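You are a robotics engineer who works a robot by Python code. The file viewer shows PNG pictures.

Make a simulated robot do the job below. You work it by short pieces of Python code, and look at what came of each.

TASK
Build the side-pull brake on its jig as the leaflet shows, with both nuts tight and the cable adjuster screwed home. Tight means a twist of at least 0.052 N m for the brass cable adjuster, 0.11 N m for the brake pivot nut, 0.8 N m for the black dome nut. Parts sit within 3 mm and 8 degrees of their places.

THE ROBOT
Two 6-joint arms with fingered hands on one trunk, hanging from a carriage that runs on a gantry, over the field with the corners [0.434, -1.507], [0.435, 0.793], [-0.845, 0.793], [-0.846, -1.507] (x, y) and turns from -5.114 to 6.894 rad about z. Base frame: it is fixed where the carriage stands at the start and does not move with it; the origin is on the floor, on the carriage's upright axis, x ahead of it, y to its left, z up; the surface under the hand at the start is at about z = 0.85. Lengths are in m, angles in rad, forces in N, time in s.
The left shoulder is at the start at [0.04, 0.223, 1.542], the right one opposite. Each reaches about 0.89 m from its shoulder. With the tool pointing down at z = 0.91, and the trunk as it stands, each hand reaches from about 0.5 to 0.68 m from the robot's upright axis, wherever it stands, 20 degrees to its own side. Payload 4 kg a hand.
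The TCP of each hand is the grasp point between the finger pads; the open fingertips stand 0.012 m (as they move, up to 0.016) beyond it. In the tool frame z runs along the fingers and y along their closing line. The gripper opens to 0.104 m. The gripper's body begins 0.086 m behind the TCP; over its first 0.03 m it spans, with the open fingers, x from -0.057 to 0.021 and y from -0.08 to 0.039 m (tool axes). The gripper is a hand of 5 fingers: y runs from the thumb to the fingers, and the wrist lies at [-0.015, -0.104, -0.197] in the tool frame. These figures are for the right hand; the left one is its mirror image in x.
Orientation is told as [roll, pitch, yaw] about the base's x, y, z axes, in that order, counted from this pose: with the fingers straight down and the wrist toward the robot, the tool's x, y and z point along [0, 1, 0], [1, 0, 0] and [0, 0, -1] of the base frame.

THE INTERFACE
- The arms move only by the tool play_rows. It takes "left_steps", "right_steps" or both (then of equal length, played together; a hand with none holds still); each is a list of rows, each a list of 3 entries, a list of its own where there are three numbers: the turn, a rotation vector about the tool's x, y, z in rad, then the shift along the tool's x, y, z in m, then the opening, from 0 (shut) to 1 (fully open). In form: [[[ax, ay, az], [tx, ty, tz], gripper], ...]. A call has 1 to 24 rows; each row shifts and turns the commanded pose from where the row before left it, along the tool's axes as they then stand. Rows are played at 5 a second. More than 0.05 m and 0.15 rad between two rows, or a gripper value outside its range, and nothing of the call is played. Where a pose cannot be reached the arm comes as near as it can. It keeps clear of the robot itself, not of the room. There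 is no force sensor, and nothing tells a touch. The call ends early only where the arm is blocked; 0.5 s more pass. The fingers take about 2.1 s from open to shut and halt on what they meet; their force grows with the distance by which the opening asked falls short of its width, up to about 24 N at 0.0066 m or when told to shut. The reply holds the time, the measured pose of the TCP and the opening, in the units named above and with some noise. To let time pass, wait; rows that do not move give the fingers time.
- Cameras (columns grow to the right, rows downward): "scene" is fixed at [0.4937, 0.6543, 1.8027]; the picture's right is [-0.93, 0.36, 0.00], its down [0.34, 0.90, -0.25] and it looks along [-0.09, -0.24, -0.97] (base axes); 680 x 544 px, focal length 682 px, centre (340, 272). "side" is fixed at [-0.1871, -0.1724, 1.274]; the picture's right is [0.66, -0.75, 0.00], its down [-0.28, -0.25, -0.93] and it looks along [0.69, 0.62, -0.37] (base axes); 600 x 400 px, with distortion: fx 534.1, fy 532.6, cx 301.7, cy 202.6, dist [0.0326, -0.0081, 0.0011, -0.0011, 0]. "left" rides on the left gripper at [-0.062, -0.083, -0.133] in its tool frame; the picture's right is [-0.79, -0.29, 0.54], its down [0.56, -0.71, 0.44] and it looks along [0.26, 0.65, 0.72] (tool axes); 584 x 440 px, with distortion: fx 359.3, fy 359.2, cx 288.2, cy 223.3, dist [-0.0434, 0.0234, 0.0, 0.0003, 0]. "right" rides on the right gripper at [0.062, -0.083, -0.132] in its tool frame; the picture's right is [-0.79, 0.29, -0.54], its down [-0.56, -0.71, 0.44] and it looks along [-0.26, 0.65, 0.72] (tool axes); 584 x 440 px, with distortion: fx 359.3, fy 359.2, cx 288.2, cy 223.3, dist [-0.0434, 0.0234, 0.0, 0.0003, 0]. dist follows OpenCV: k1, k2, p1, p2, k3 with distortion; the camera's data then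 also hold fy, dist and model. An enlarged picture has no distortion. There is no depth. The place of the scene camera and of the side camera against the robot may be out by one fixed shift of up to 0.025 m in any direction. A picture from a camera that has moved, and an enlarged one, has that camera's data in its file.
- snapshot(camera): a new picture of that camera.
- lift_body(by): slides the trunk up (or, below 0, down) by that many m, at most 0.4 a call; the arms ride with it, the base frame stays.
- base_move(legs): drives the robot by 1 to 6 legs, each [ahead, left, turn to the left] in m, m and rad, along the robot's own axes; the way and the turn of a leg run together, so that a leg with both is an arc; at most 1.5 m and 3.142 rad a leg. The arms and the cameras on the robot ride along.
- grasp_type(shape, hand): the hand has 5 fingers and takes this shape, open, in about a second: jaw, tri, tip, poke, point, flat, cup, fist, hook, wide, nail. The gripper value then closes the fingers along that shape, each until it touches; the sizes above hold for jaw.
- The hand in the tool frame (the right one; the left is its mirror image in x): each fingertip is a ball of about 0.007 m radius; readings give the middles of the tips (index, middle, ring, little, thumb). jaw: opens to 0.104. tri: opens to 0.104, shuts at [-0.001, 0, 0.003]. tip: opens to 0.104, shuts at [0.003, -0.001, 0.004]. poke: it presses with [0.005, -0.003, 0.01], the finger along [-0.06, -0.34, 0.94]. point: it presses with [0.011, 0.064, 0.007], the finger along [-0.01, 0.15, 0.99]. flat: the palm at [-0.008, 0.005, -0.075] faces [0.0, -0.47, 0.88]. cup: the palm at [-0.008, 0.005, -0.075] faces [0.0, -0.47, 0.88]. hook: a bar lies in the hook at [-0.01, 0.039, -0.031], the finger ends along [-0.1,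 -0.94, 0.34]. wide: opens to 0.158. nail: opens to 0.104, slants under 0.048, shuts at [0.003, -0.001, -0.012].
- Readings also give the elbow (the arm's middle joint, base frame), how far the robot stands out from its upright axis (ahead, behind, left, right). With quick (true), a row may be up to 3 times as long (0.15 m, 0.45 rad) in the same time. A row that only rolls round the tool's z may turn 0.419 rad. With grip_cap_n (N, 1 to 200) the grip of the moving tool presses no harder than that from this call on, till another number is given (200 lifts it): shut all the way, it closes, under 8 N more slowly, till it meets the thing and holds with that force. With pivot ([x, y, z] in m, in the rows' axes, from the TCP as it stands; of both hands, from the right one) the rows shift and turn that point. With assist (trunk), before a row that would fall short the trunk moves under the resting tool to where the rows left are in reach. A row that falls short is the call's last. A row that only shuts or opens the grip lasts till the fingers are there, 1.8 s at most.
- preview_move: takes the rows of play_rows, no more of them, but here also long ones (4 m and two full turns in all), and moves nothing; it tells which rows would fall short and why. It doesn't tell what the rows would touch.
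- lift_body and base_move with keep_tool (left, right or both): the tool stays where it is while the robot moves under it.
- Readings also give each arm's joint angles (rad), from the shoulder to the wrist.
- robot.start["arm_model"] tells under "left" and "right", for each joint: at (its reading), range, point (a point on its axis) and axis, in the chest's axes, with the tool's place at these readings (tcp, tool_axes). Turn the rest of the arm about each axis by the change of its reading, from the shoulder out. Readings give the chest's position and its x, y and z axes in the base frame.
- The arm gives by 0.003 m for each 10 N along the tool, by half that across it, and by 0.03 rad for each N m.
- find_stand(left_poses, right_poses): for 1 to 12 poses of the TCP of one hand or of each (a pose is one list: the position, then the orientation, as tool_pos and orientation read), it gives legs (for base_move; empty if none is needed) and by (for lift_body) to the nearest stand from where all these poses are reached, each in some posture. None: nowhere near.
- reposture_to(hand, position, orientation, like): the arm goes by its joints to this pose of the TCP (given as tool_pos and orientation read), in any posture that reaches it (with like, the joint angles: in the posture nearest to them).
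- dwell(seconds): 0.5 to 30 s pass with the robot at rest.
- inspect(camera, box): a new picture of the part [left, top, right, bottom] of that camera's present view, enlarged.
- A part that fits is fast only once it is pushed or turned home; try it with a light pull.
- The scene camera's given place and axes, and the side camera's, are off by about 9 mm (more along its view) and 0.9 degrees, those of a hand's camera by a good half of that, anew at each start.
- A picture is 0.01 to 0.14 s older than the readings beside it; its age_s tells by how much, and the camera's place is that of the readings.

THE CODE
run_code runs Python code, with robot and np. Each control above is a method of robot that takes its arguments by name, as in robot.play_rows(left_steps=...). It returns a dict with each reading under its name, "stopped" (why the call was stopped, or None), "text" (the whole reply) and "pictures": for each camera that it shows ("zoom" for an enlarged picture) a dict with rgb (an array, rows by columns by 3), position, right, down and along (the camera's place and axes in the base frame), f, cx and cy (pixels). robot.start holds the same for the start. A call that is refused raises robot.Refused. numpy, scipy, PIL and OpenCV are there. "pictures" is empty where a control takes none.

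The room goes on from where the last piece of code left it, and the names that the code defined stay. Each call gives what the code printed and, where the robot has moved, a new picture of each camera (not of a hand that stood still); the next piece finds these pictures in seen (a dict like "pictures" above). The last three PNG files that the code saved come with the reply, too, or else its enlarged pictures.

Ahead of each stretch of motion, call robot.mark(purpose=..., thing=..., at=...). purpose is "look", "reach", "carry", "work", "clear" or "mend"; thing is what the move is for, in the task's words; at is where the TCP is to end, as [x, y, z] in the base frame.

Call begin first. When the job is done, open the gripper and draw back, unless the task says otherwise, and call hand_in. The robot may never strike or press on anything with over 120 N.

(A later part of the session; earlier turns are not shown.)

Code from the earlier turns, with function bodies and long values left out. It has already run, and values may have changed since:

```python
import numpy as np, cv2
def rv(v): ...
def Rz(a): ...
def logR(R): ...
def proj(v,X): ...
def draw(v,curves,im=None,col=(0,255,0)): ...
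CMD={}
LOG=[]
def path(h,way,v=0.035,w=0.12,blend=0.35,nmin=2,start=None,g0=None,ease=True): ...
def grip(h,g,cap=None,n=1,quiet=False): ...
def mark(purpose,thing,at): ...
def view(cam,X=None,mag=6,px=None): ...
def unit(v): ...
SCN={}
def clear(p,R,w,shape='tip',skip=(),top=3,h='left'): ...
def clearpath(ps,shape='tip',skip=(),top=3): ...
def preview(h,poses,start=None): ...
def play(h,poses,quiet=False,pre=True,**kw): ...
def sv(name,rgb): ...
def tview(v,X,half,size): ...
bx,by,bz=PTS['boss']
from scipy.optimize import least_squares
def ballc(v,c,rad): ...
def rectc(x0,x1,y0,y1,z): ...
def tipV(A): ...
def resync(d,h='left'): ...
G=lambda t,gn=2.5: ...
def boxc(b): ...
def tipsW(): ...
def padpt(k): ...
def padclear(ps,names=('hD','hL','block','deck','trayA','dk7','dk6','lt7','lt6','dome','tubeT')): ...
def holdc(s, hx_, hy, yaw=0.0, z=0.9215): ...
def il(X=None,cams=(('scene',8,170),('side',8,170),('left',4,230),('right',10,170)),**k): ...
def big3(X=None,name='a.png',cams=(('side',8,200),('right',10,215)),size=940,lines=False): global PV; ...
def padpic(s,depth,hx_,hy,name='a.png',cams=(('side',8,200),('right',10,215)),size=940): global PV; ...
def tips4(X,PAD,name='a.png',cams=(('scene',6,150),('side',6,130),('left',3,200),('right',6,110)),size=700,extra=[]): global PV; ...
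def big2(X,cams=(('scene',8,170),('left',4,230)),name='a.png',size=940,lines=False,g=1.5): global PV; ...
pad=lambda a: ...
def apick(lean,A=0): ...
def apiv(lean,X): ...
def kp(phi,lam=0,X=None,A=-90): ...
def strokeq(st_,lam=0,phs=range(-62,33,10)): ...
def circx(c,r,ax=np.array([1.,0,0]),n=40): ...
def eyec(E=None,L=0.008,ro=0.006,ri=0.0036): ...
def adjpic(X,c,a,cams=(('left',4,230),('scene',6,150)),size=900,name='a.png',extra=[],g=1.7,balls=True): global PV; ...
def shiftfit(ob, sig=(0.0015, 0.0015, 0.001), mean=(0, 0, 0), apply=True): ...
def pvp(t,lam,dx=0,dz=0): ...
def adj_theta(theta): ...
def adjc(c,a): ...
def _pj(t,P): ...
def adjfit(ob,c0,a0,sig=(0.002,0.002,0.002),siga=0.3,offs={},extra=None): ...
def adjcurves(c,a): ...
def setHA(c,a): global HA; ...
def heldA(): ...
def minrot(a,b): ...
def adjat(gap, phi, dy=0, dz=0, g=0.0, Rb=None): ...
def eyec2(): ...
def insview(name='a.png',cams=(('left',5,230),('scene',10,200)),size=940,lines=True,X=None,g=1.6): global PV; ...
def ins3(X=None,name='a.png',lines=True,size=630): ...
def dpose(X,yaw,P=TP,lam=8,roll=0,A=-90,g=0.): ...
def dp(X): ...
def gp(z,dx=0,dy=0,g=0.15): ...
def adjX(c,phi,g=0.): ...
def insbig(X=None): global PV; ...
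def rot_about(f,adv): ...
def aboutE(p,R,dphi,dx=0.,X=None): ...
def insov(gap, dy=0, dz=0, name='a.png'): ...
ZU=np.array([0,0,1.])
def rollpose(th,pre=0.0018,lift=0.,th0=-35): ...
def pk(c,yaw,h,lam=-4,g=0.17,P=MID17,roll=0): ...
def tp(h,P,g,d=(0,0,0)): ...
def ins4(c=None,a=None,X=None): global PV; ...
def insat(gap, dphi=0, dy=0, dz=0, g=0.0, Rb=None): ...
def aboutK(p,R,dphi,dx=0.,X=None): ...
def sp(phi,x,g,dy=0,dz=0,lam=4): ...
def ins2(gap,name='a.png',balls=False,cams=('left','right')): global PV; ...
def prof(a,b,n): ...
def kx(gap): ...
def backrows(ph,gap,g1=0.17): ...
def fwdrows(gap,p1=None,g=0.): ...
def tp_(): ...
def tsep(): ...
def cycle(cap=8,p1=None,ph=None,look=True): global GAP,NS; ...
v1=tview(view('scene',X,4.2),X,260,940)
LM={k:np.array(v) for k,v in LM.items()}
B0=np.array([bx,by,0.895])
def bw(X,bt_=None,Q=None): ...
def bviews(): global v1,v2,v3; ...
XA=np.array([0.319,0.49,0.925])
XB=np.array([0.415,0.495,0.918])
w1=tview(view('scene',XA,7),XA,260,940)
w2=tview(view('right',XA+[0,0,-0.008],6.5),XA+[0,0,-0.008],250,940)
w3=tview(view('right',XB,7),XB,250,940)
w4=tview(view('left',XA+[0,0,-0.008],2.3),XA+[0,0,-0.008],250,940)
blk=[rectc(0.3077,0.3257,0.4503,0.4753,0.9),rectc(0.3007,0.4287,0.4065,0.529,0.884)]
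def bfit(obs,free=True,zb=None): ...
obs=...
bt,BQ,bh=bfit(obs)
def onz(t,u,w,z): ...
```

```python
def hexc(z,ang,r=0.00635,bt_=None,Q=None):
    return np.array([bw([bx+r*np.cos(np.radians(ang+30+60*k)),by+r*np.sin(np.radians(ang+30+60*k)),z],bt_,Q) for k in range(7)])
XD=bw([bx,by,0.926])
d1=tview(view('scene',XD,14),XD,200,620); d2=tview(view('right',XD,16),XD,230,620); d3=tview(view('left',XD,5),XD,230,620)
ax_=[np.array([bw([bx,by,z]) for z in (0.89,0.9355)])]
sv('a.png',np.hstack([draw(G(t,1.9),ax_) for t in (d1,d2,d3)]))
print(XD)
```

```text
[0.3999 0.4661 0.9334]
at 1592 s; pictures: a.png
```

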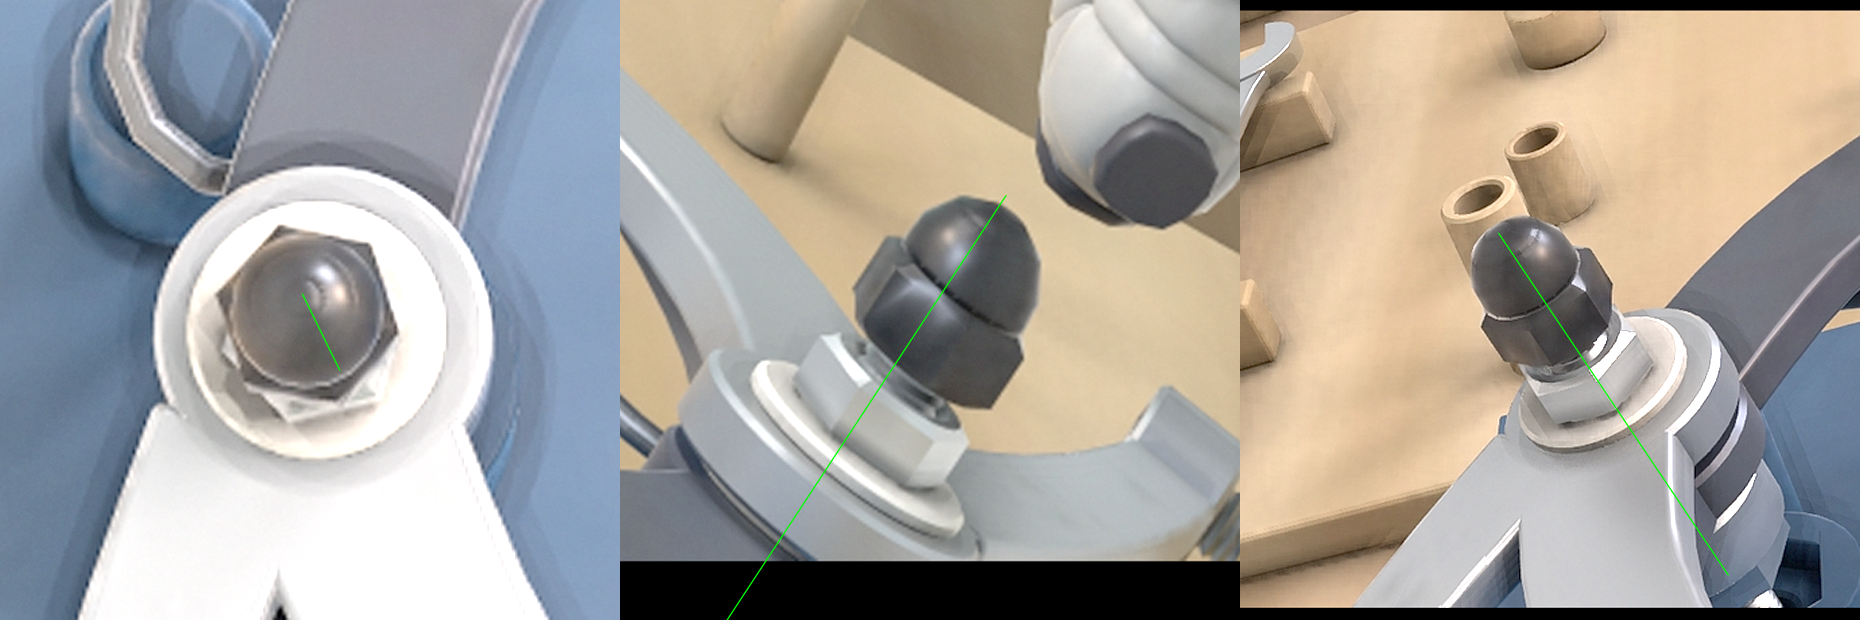

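```python
PD=np.array([-0.0028,-0.0010,0.0033]); ZG=0.9252; RD=Rz(np.radians(73.5-90))@tipV(-86)
def bpose(bt_,Q,h=0.,g=0.):
    R=Q@RD; return bw([bx,by,ZG+h],bt_,Q)-R@PD,R,g
E=bpose(bt,BQ,0.013,0.19); M=bpose(bt,BQ,0.026,0.19)
p,R=CMD['left']
ps=path('left',[(M[0]+[0.010,0.018,0],M[1],0.19),E],v=0.012,w=0.09)
SCN0=dict(SCN)
BK=['dome','bolt','hub','hD','hL','padF','padB','lev','eye','dkt','dkt2','stub']+['dk%d'%i for i in range(8)]+['lt%d'%i for i in range(8)]
def setbrake(bt_,Q):
    for k in BK:
        s=SCN0[k]
        if s[0]=='cap': SCN[k]=('cap',bw(s[1],bt_,Q),bw(s[2],bt_,Q),s[3])
        elif s[0]=='box':
            a,b=np.array(s[1]),np.array(s[2]); SCN[k]=('obox',bw((a+b)/2,bt_,Q),Q,list((b-a)/2))
        else:
            c=bw([s[1],s[2],s[4]],bt_,Q); SCN[k]=('cyl',c[0],c[1],s[3],c[2])
setbrake(bt,BQ)
print(len(ps),clearpath(ps,'tip',(),5),clear(*bpose(bt,BQ)[:2],0.019,'tip',(),5),clear(*bpose(bt,BQ)[:2],0.008,'tip',('dome','bolt'),5))
print(preview('left',ps+[bpose(bt,BQ)]))
```

```text
12 [(2.9, 'thumb', 'dome', 11), (3.1, 'index', 'dome', 9), (8.9, 'thumb', 'bolt', 11), (9.9, 'index', 'bolt', 10), (12.3, 'thumb', 'eye', 0)] [(0.6, 'thumb', 'lev'), (0.8, 'thumb', 'dome'), (1.4, 'thumb', 'lt1'), (1.5, 'thumb', 'lt0'), (2.3, 'thumb', 'hub')] [(0.1, 'thumb', 'hub'), (0.6, 'thumb', 'lev'), (0.8, 'thumb', 'lt0'), (1.0, 'thumb', 'lt1'), (3.3, 'index', 'hub')]
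[]
at 1592 s; pictures: scene, side
```

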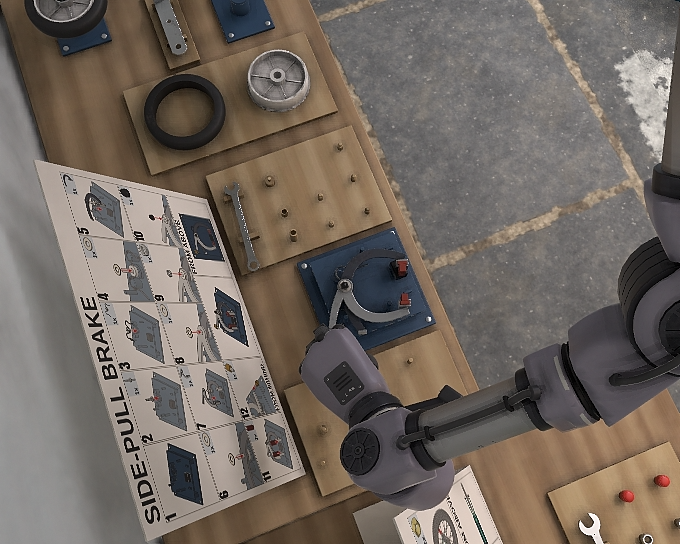

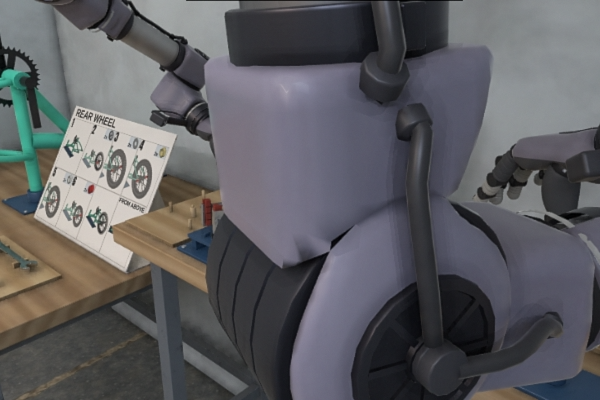

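```python
M=bpose(bt,BQ,0.029,0.2); E=bpose(bt,BQ,0.013,0.2)
ps=path('left',[(M[0]+[0.002,0.004,0],M[1],0.2),E],v=0.012,w=0.09)
print(len(ps),clearpath(ps,'tip',(),3))
mark('mend','side-pull brake',E[0])
r=play('left',ps,grip_cap_n=200); tp_()
def dview(bt_,Q,name='a.png',balls=True):
    global d2,d3
    XD=bw([bx,by,0.928],bt_,Q); d2=tview(view('right',XD,11),XD,230,940); d3=tview(view('left',XD,3.6),XD,230,940); tw=tipsW()
    ov=[hexc(0.9235,73.5,0.0058,bt_,Q),hexc(0.9285,73.5,0.0058,bt_,Q),np.array([bw([bx,by,z],bt_,Q) for z in (0.89,0.9355)])]
    sv(name,np.hstack([draw(G(t,1.8),ov+([ballc(t,tw[0],0.007),ballc(t,tw[4],0.007)] if balls else [])) for t in (d3,d2)]))
dview(bt,BQ)
```

```text
11 [(3.4, 'thumb', 'dome', 10), (5.5, 'index', 'dome', 5), (9.3, 'thumb', 'bolt', 10)]
left827 t 1594.7 cmd [0.4042 0.466  0.9486] rpy [  -5.3   -7.  -102.6] w 0.0185 | read-cmd [ 1.3 -0.2 -1.1] fk-cmd [ 2.2  0.9 -1.3] rot [-0.  2.  5.] 
[[-7.2, 16.2, 3.9], [-0.1, -18.1, 3.0]]
at 1595 s; pictures: scene, left, side, a.png
```

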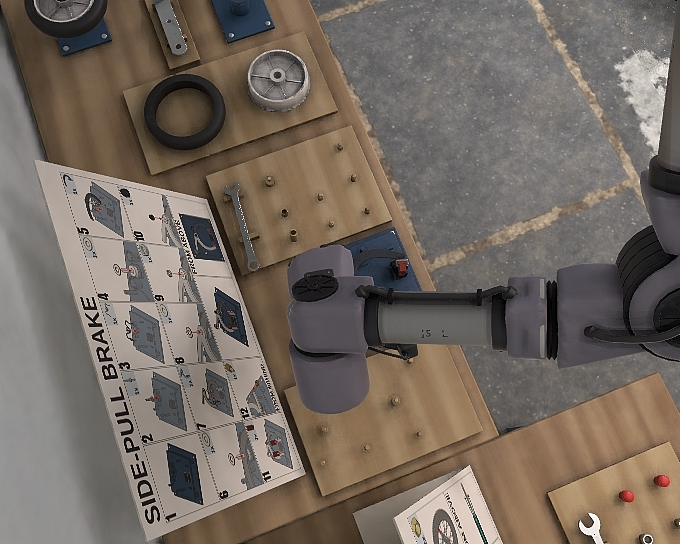

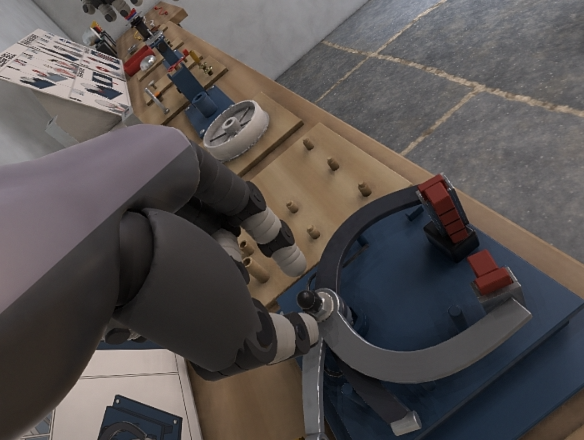

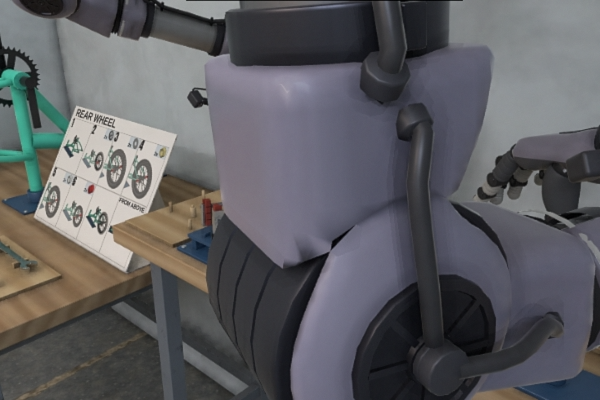

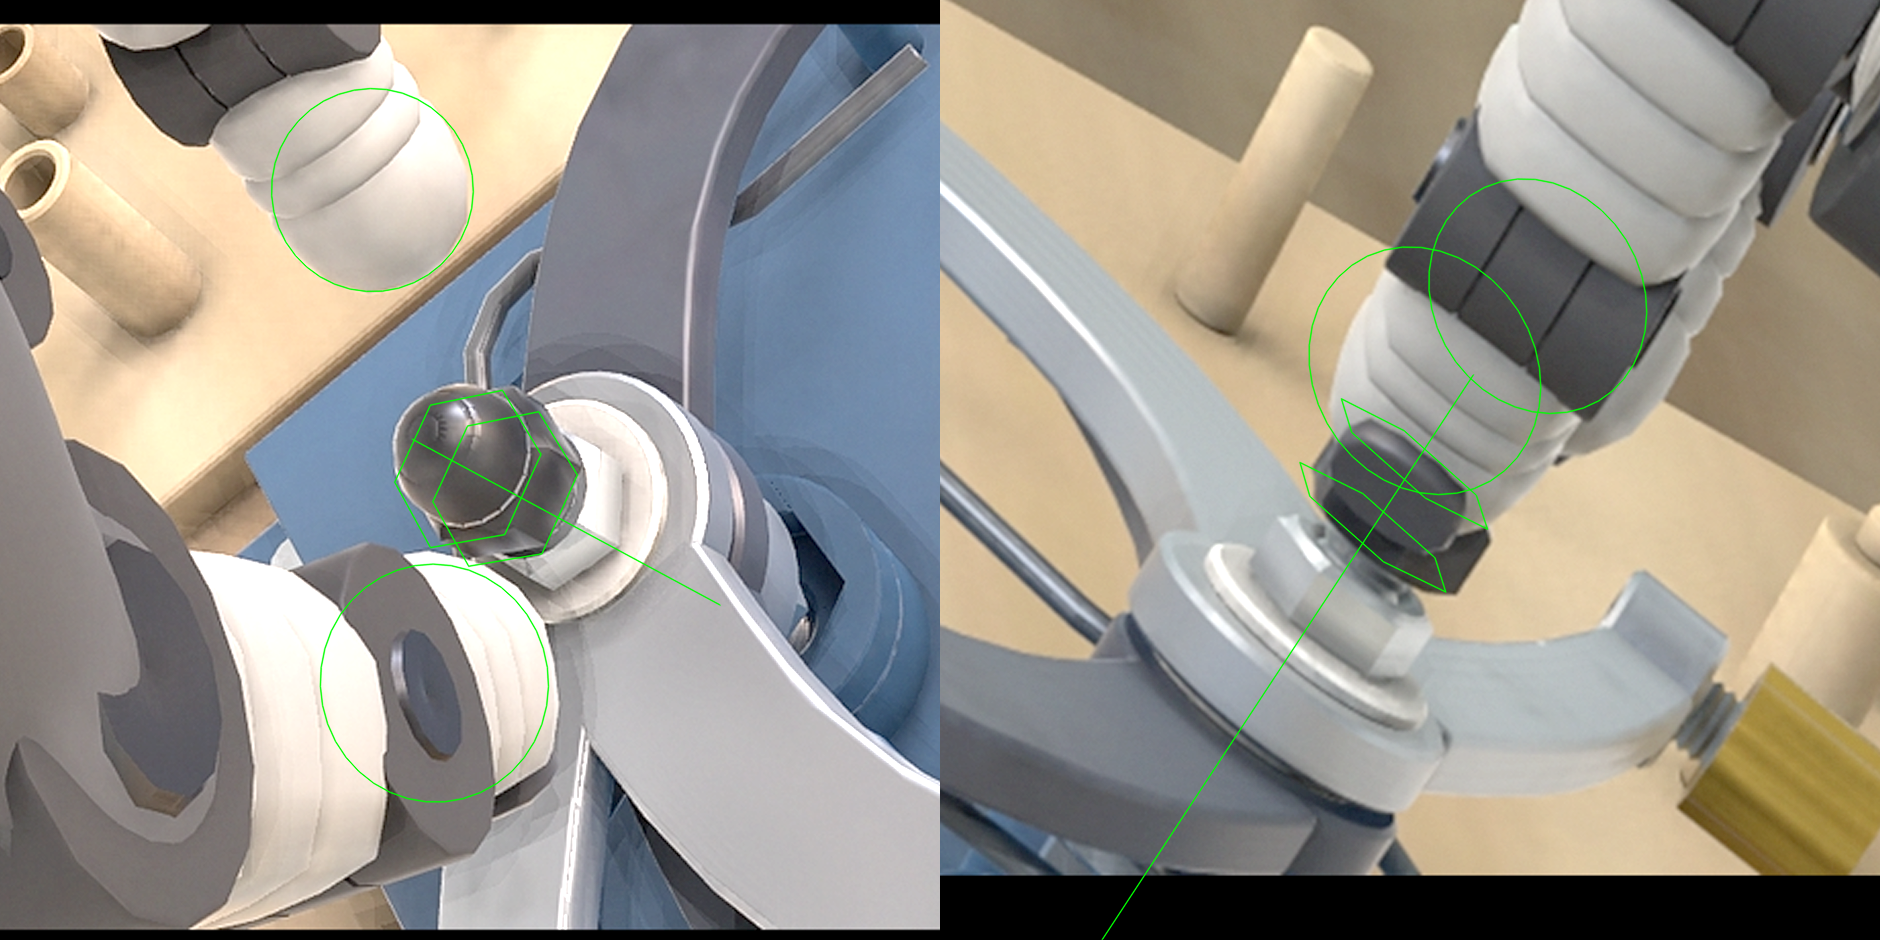

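```python
Xh=bw([bx,by,0.926]); u=np.array(proj(d3,Xh))+[5,-10]
shiftfit([(d3,Xh,*u)],sig=(0.0006,0.0006,0.0006),mean=(0.0012,0,-0.0006))
ps=[bpose(bt,BQ,h,0.2) for h in (0.011,0.008,0.005,0.002,0.0004,0.0003)]
mark('mend','side-pull brake',ps[-1][0])
r=play('left',ps); tp_()
dview(bt,BQ)
```

```text
hand offset [ 0.81 -0.08 -0.6 ] res [ 0.03 -0.03]
left828 t 1595.9 cmd [0.4027 0.4648 0.9361] rpy [  -5.2   -7.  -103. ] w 0.0185 | read-cmd [0.9 0.5 0.3] fk-cmd [ 0.6  1.7 -0.5] rot [-1.  2. -2.] 
[[-7.2, 16.2, 3.9], [-0.1, -18.1, 3.0]]
at 1596 s; pictures: scene, left, side, a.png
```

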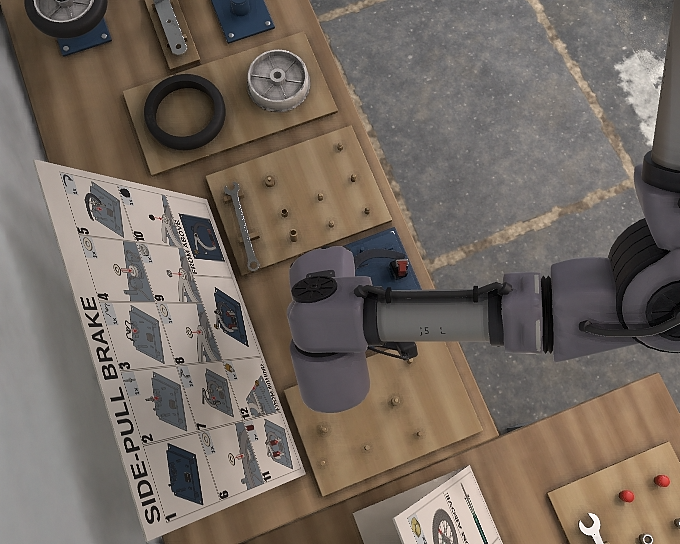

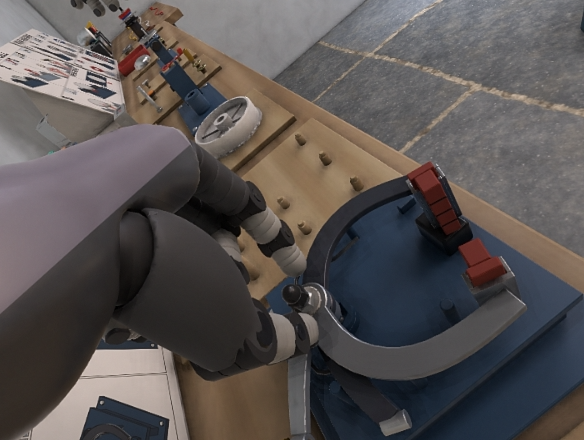

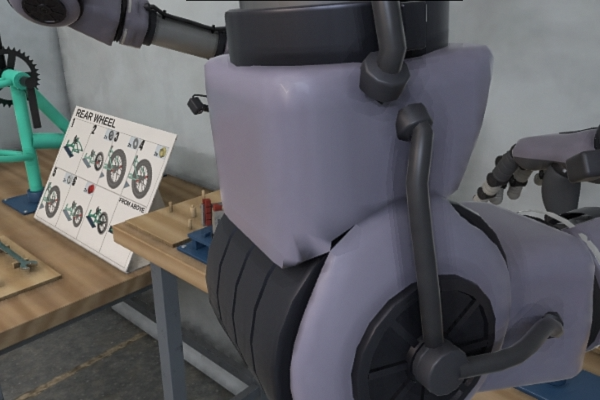

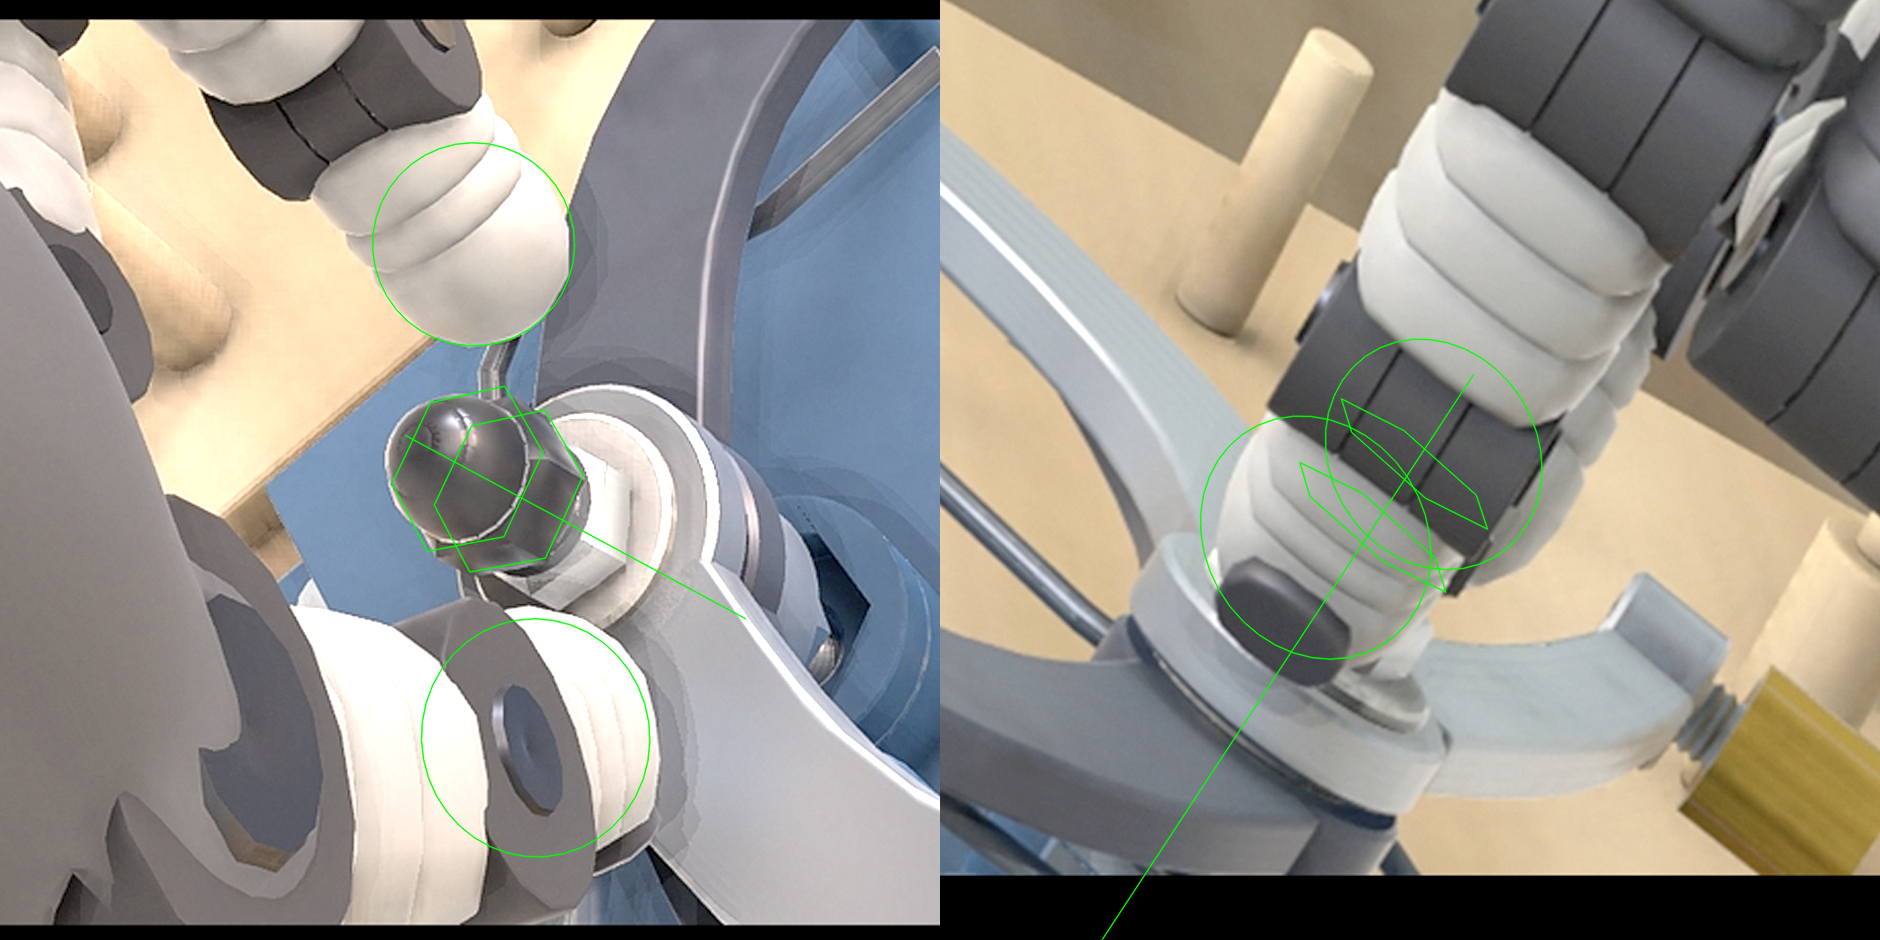

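```python
r=grip('left',0.0,cap=10,n=2); tp_()
dview(bt,BQ)
```

```text
left829 t 1597.6 cmd [0.4027 0.4648 0.9361] rpy [  -5.2   -7.  -103. ] w 0.0049 | read-cmd [0.6 0.3 0.2] fk-cmd [ 0.8  1.7 -0.5] rot [-0.  1. -2.] 
[[-5.9, 8.0, 4.1], [1.2, -10.2, 3.2]]
at 1598 s; pictures: scene, left, side, a.png
```

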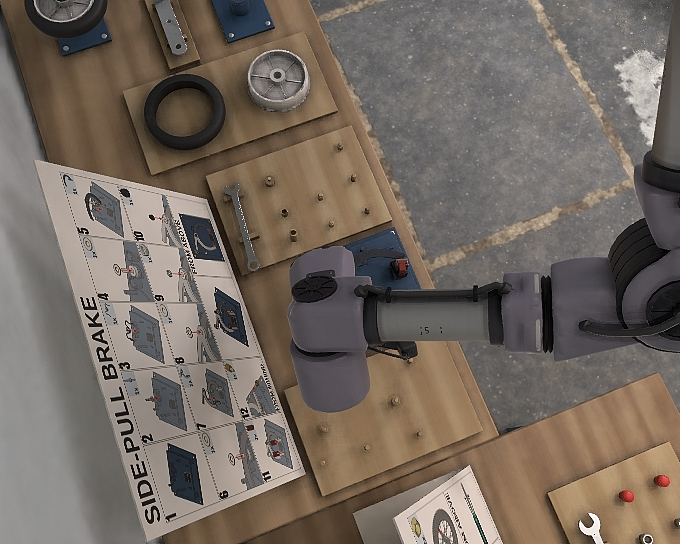

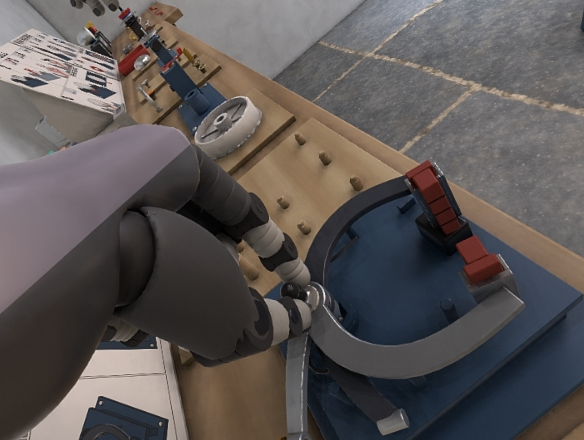

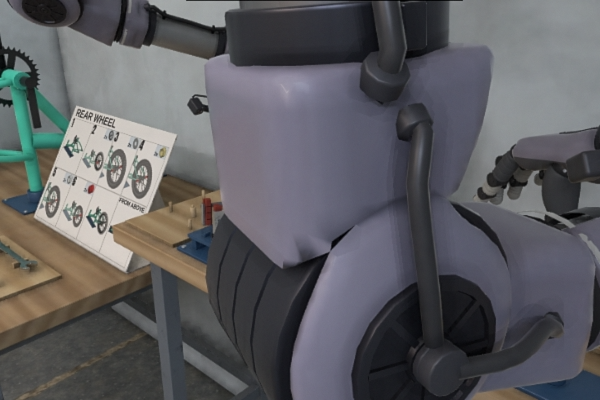

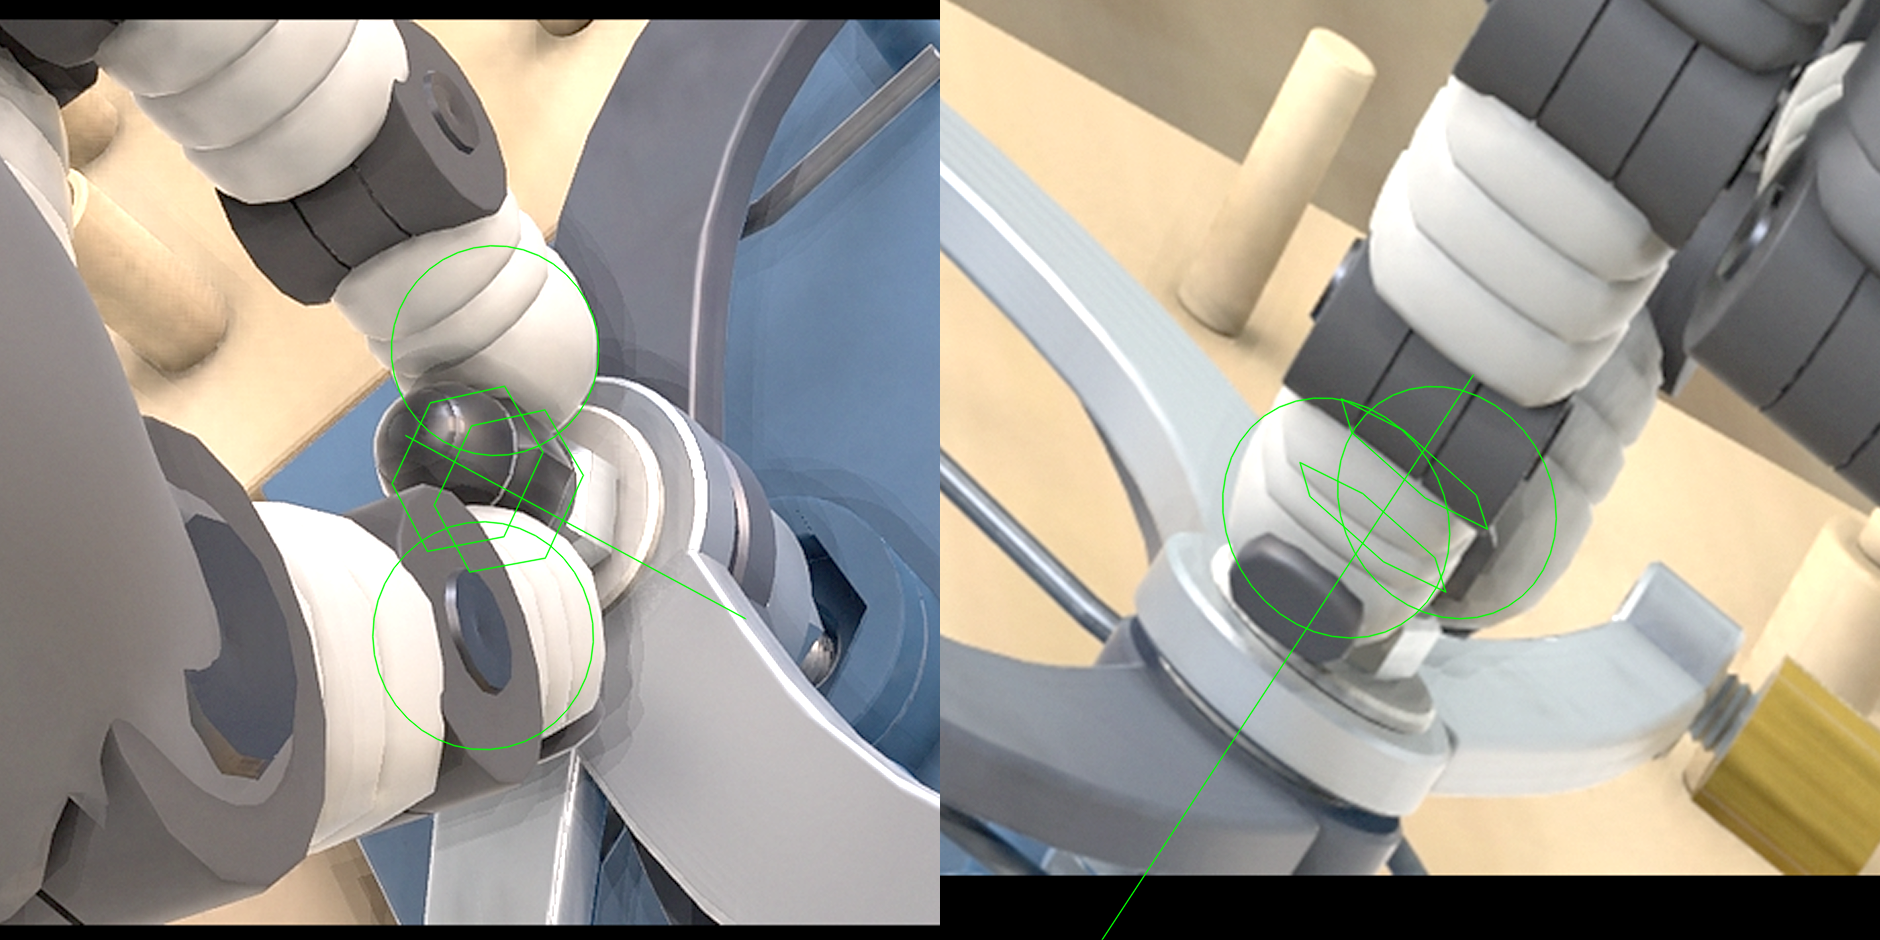

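```python
HH=np.array([bx,by,0.886])
def bstate(L,tx,ty,yaw,d=(0,0,0)):
    ax=unit(np.array([tx,ty,np.sqrt(1-tx*tx-ty*ty)])); Q=minrot(ZU,ax)@Rz(np.radians(yaw))
    return HH+Q@np.array([0,0,0.009+L])-B0+np.array(d),Q
def binterp(A,B,ss): return [(A[0]+(B[0]-A[0])*s,rv(logR(B[1]@A[1].T)*s)@A[1]) for s in ss]
S0=(bt,BQ); S1=bstate(0.0147,0.07,0.0,-17.5)
sts=binterp(S0,S1,(0.08,0.22,0.42,0.62,0.8,0.93,1))
ps=[bpose(a,b,0.0003,0.) for a,b in sts]
mark('mend','side-pull brake',ps[-1][0])
r=play('left',ps); tp_()
def bout(bt_,Q,hinge=np.radians(-2.4)):
    def L_(X): return B0+Rz(hinge)@(np.asarray(X)-B0)
    cur=[]
    for z in (0.8845,0.9215):
        cur.append(np.array([bw(X,bt_,Q) for X in rectc(0.3088,0.3246,0.4329,0.4421,z)]))
        cur.append(np.array([bw(L_(X),bt_,Q) for X in rectc(0.3088,0.3246,0.4828,0.4919,z)]))
    cur+=[np.array([bw(X,bt_,Q) for X in circx(np.array([bx,by,0.9155]),0.0103,ZU)]),np.array([bw(L_(X),bt_,Q) for X in circx(np.array([0.4326,0.5227,0.9134]),0.0063)])]
    return cur
def bview2(S,name='a.png'):
    global e1_,e2_
    X=np.array([0.355,0.47,0.905]); X2=np.array([0.375,0.475,0.91])
    e1_=tview(view('left',X,1.7),X,250,940); e2_=tview(view('right',X2,3.6),X2,250,940)
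    sv(name,np.hstack([draw(G(t,1.7),bout(*S)) for t in (e1_,e2_)]))
bview2(S1)
```

```text
left830 t 1599.4 cmd [0.4013 0.4608 0.9432] rpy [  -4.1   -1.  -103.1] w 0.0046 | read-cmd [ 1.4  0.8 -1.2] fk-cmd [ 1.1  2.6 -0.5] rot [-0.  3.  1.] 
[[-5.8, 5.8, 4.1], [1.2, -10.2, 3.2]]
at 1599 s; pictures: scene, left, side, a.png
```

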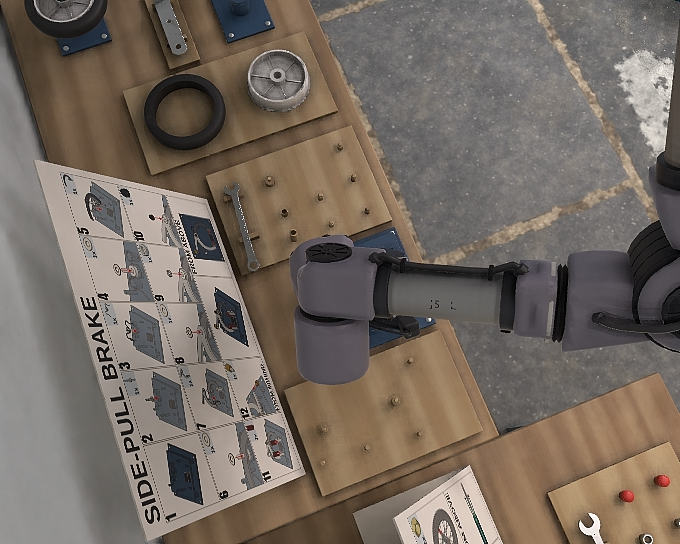

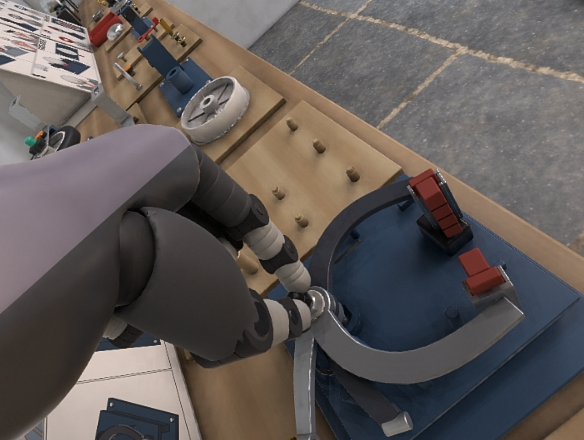

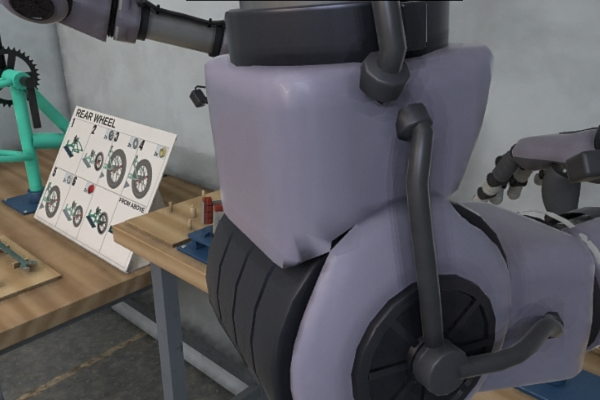

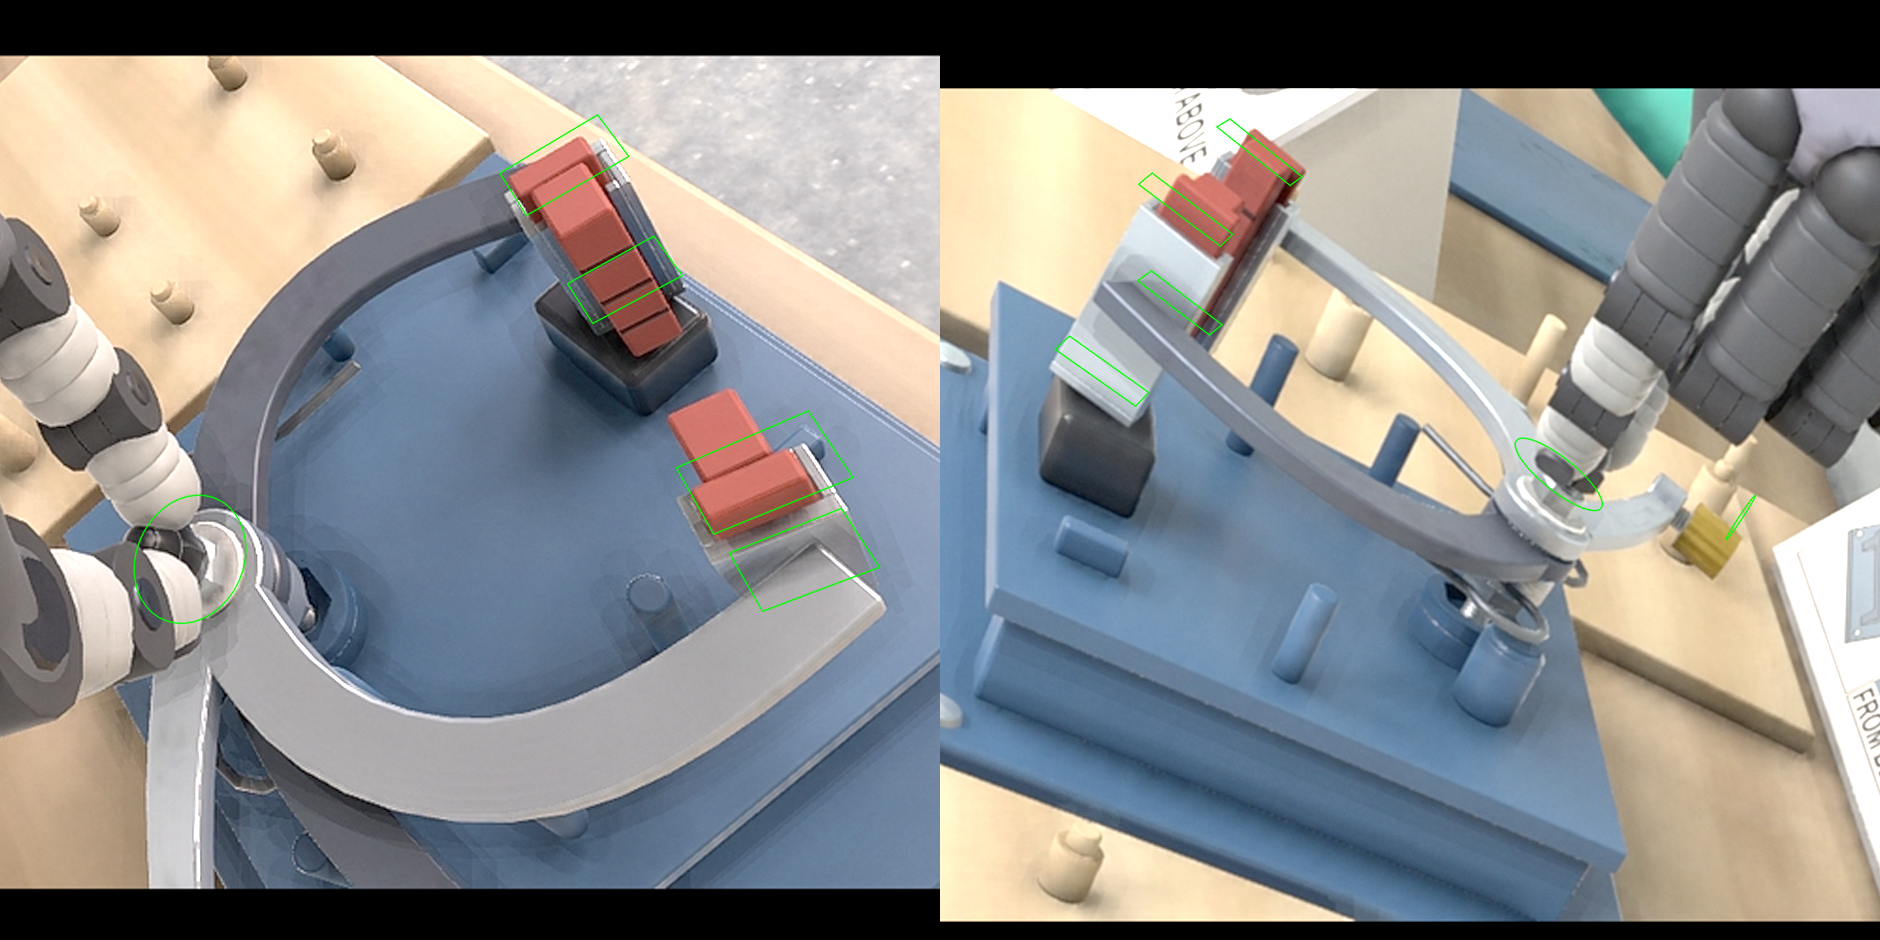

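```python
S1b=bstate(0.0095,0.09,0.02,-17.5)
dview(*S1b,name='b.png'); bview2(S1b)
```

```text
at 1599 s; pictures: b.png, a.png
```

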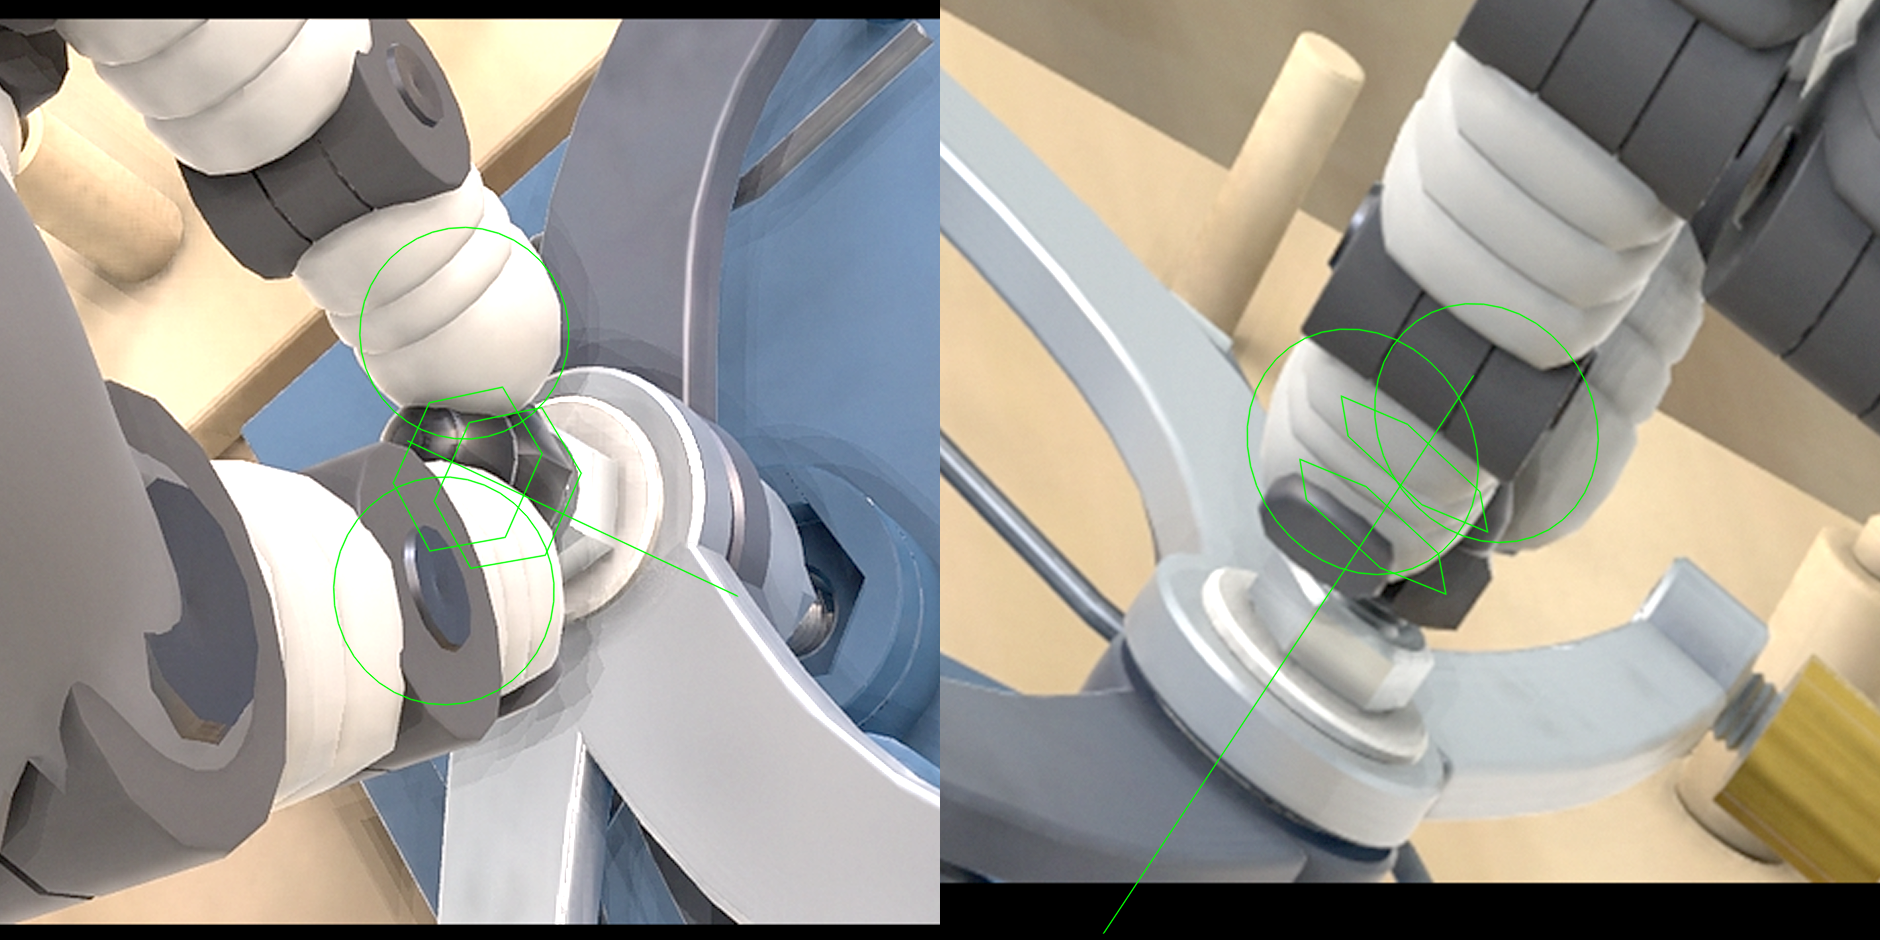

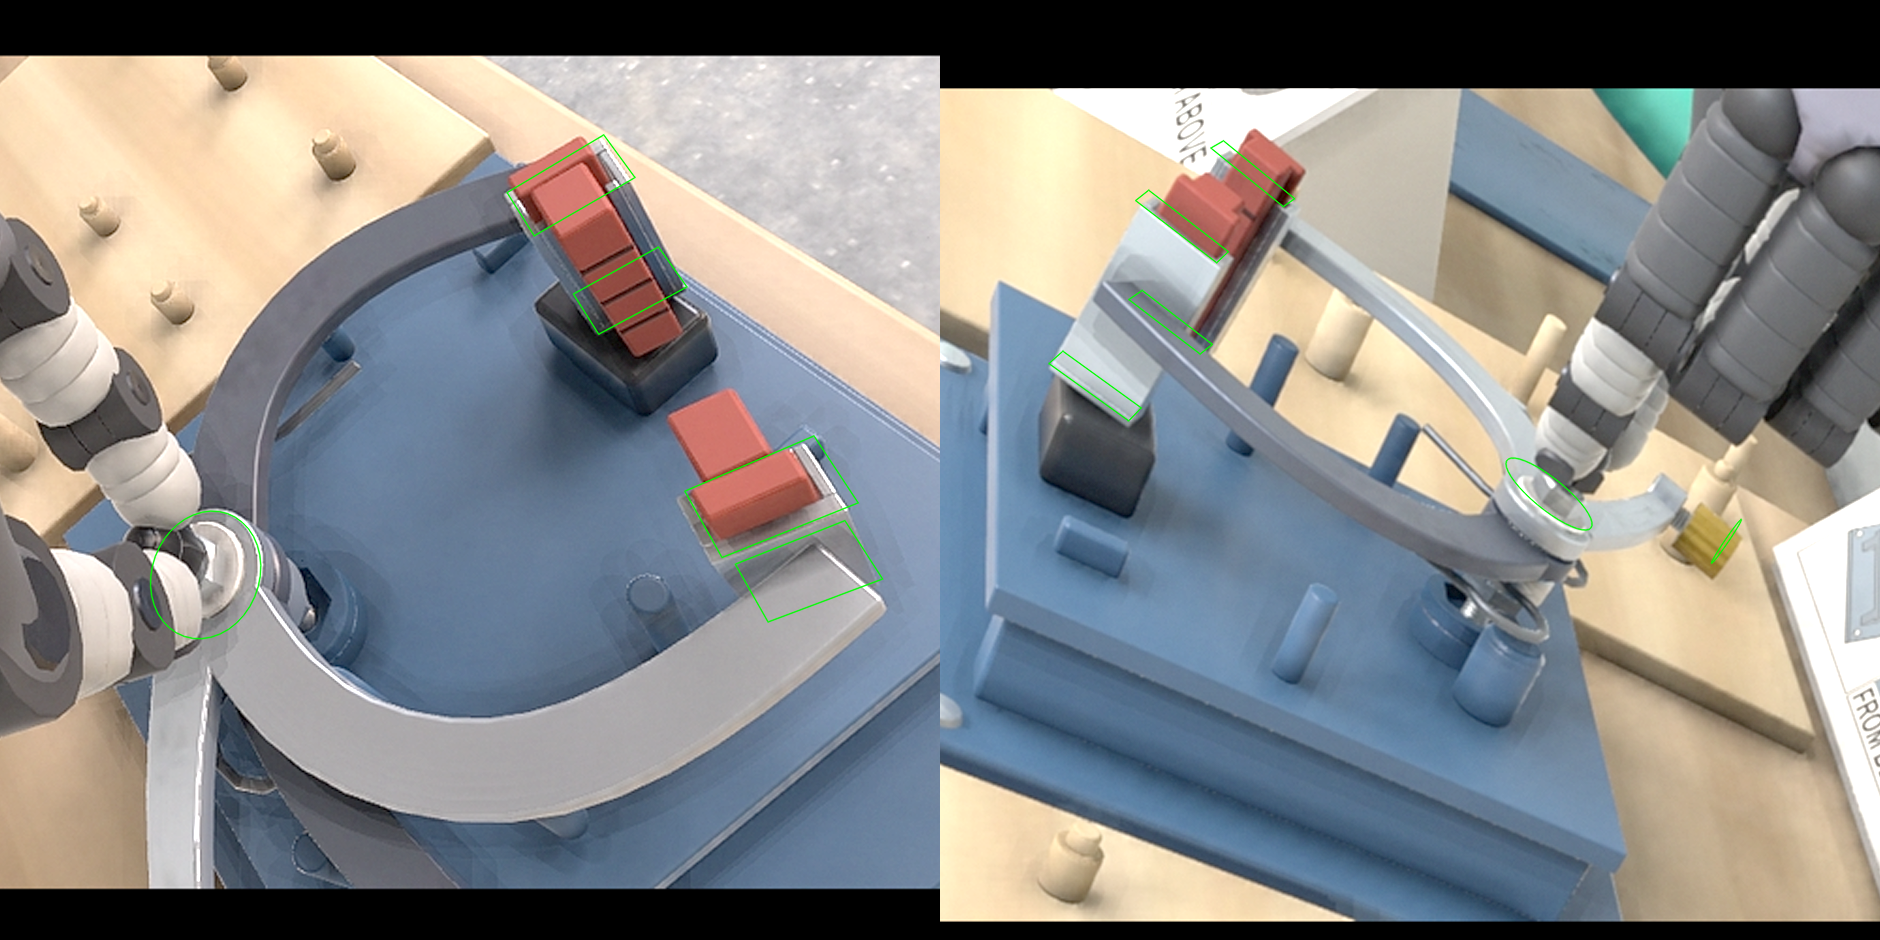

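```python
def onb(t,u,w,z,bt_,Q):
    s=least_squares(lambda x:np.array(proj(t,bw([x[0],x[1],z],bt_,Q)))-[u,w],[0.35,0.43],x_scale=0.001); return s.x
outer=np.array([onb(v1,u,w,0.909,bt,BQ) for u,w in ((440,198),(480,177),(520,165),(560,159),(600,159),(640,163),(700,177),(786,202))])
inner=np.array([onb(v1,u,w,0.909,bt,BQ) for u,w in ((470,250),(500,235),(530,226),(570,222),(610,221),(660,225),(720,234))])
print(outer.round(4),inner.round(4))
ARMC=lambda bt_,Q:[np.array([bw([x,y,z],bt_,Q) for x,y in e]) for e in (outer,inner) for z in (0.9045,0.909)]
XA=bw([0.345,0.419,0.907])
sv('a.png',np.hstack([draw(G(v1,1.5),ARMC(bt,BQ)),draw(G(w2,1.5),ARMC(bt,BQ))]))
```

```text
[[0.3722 0.4194]
 [0.3648 0.4162]
 [0.3575 0.4146]
 [0.3503 0.414 ]
 [0.3432 0.4146]
 [0.3362 0.4159]
 [0.3258 0.4192]
 [0.3109 0.4249]] [[0.3676 0.4291]
 [0.362  0.4269]
 [0.3566 0.4257]
 [0.3494 0.4255]
 [0.3423 0.4259]
 [0.3335 0.4273]
 [0.3231 0.4297]]
at 1599 s; pictures: a.png
```

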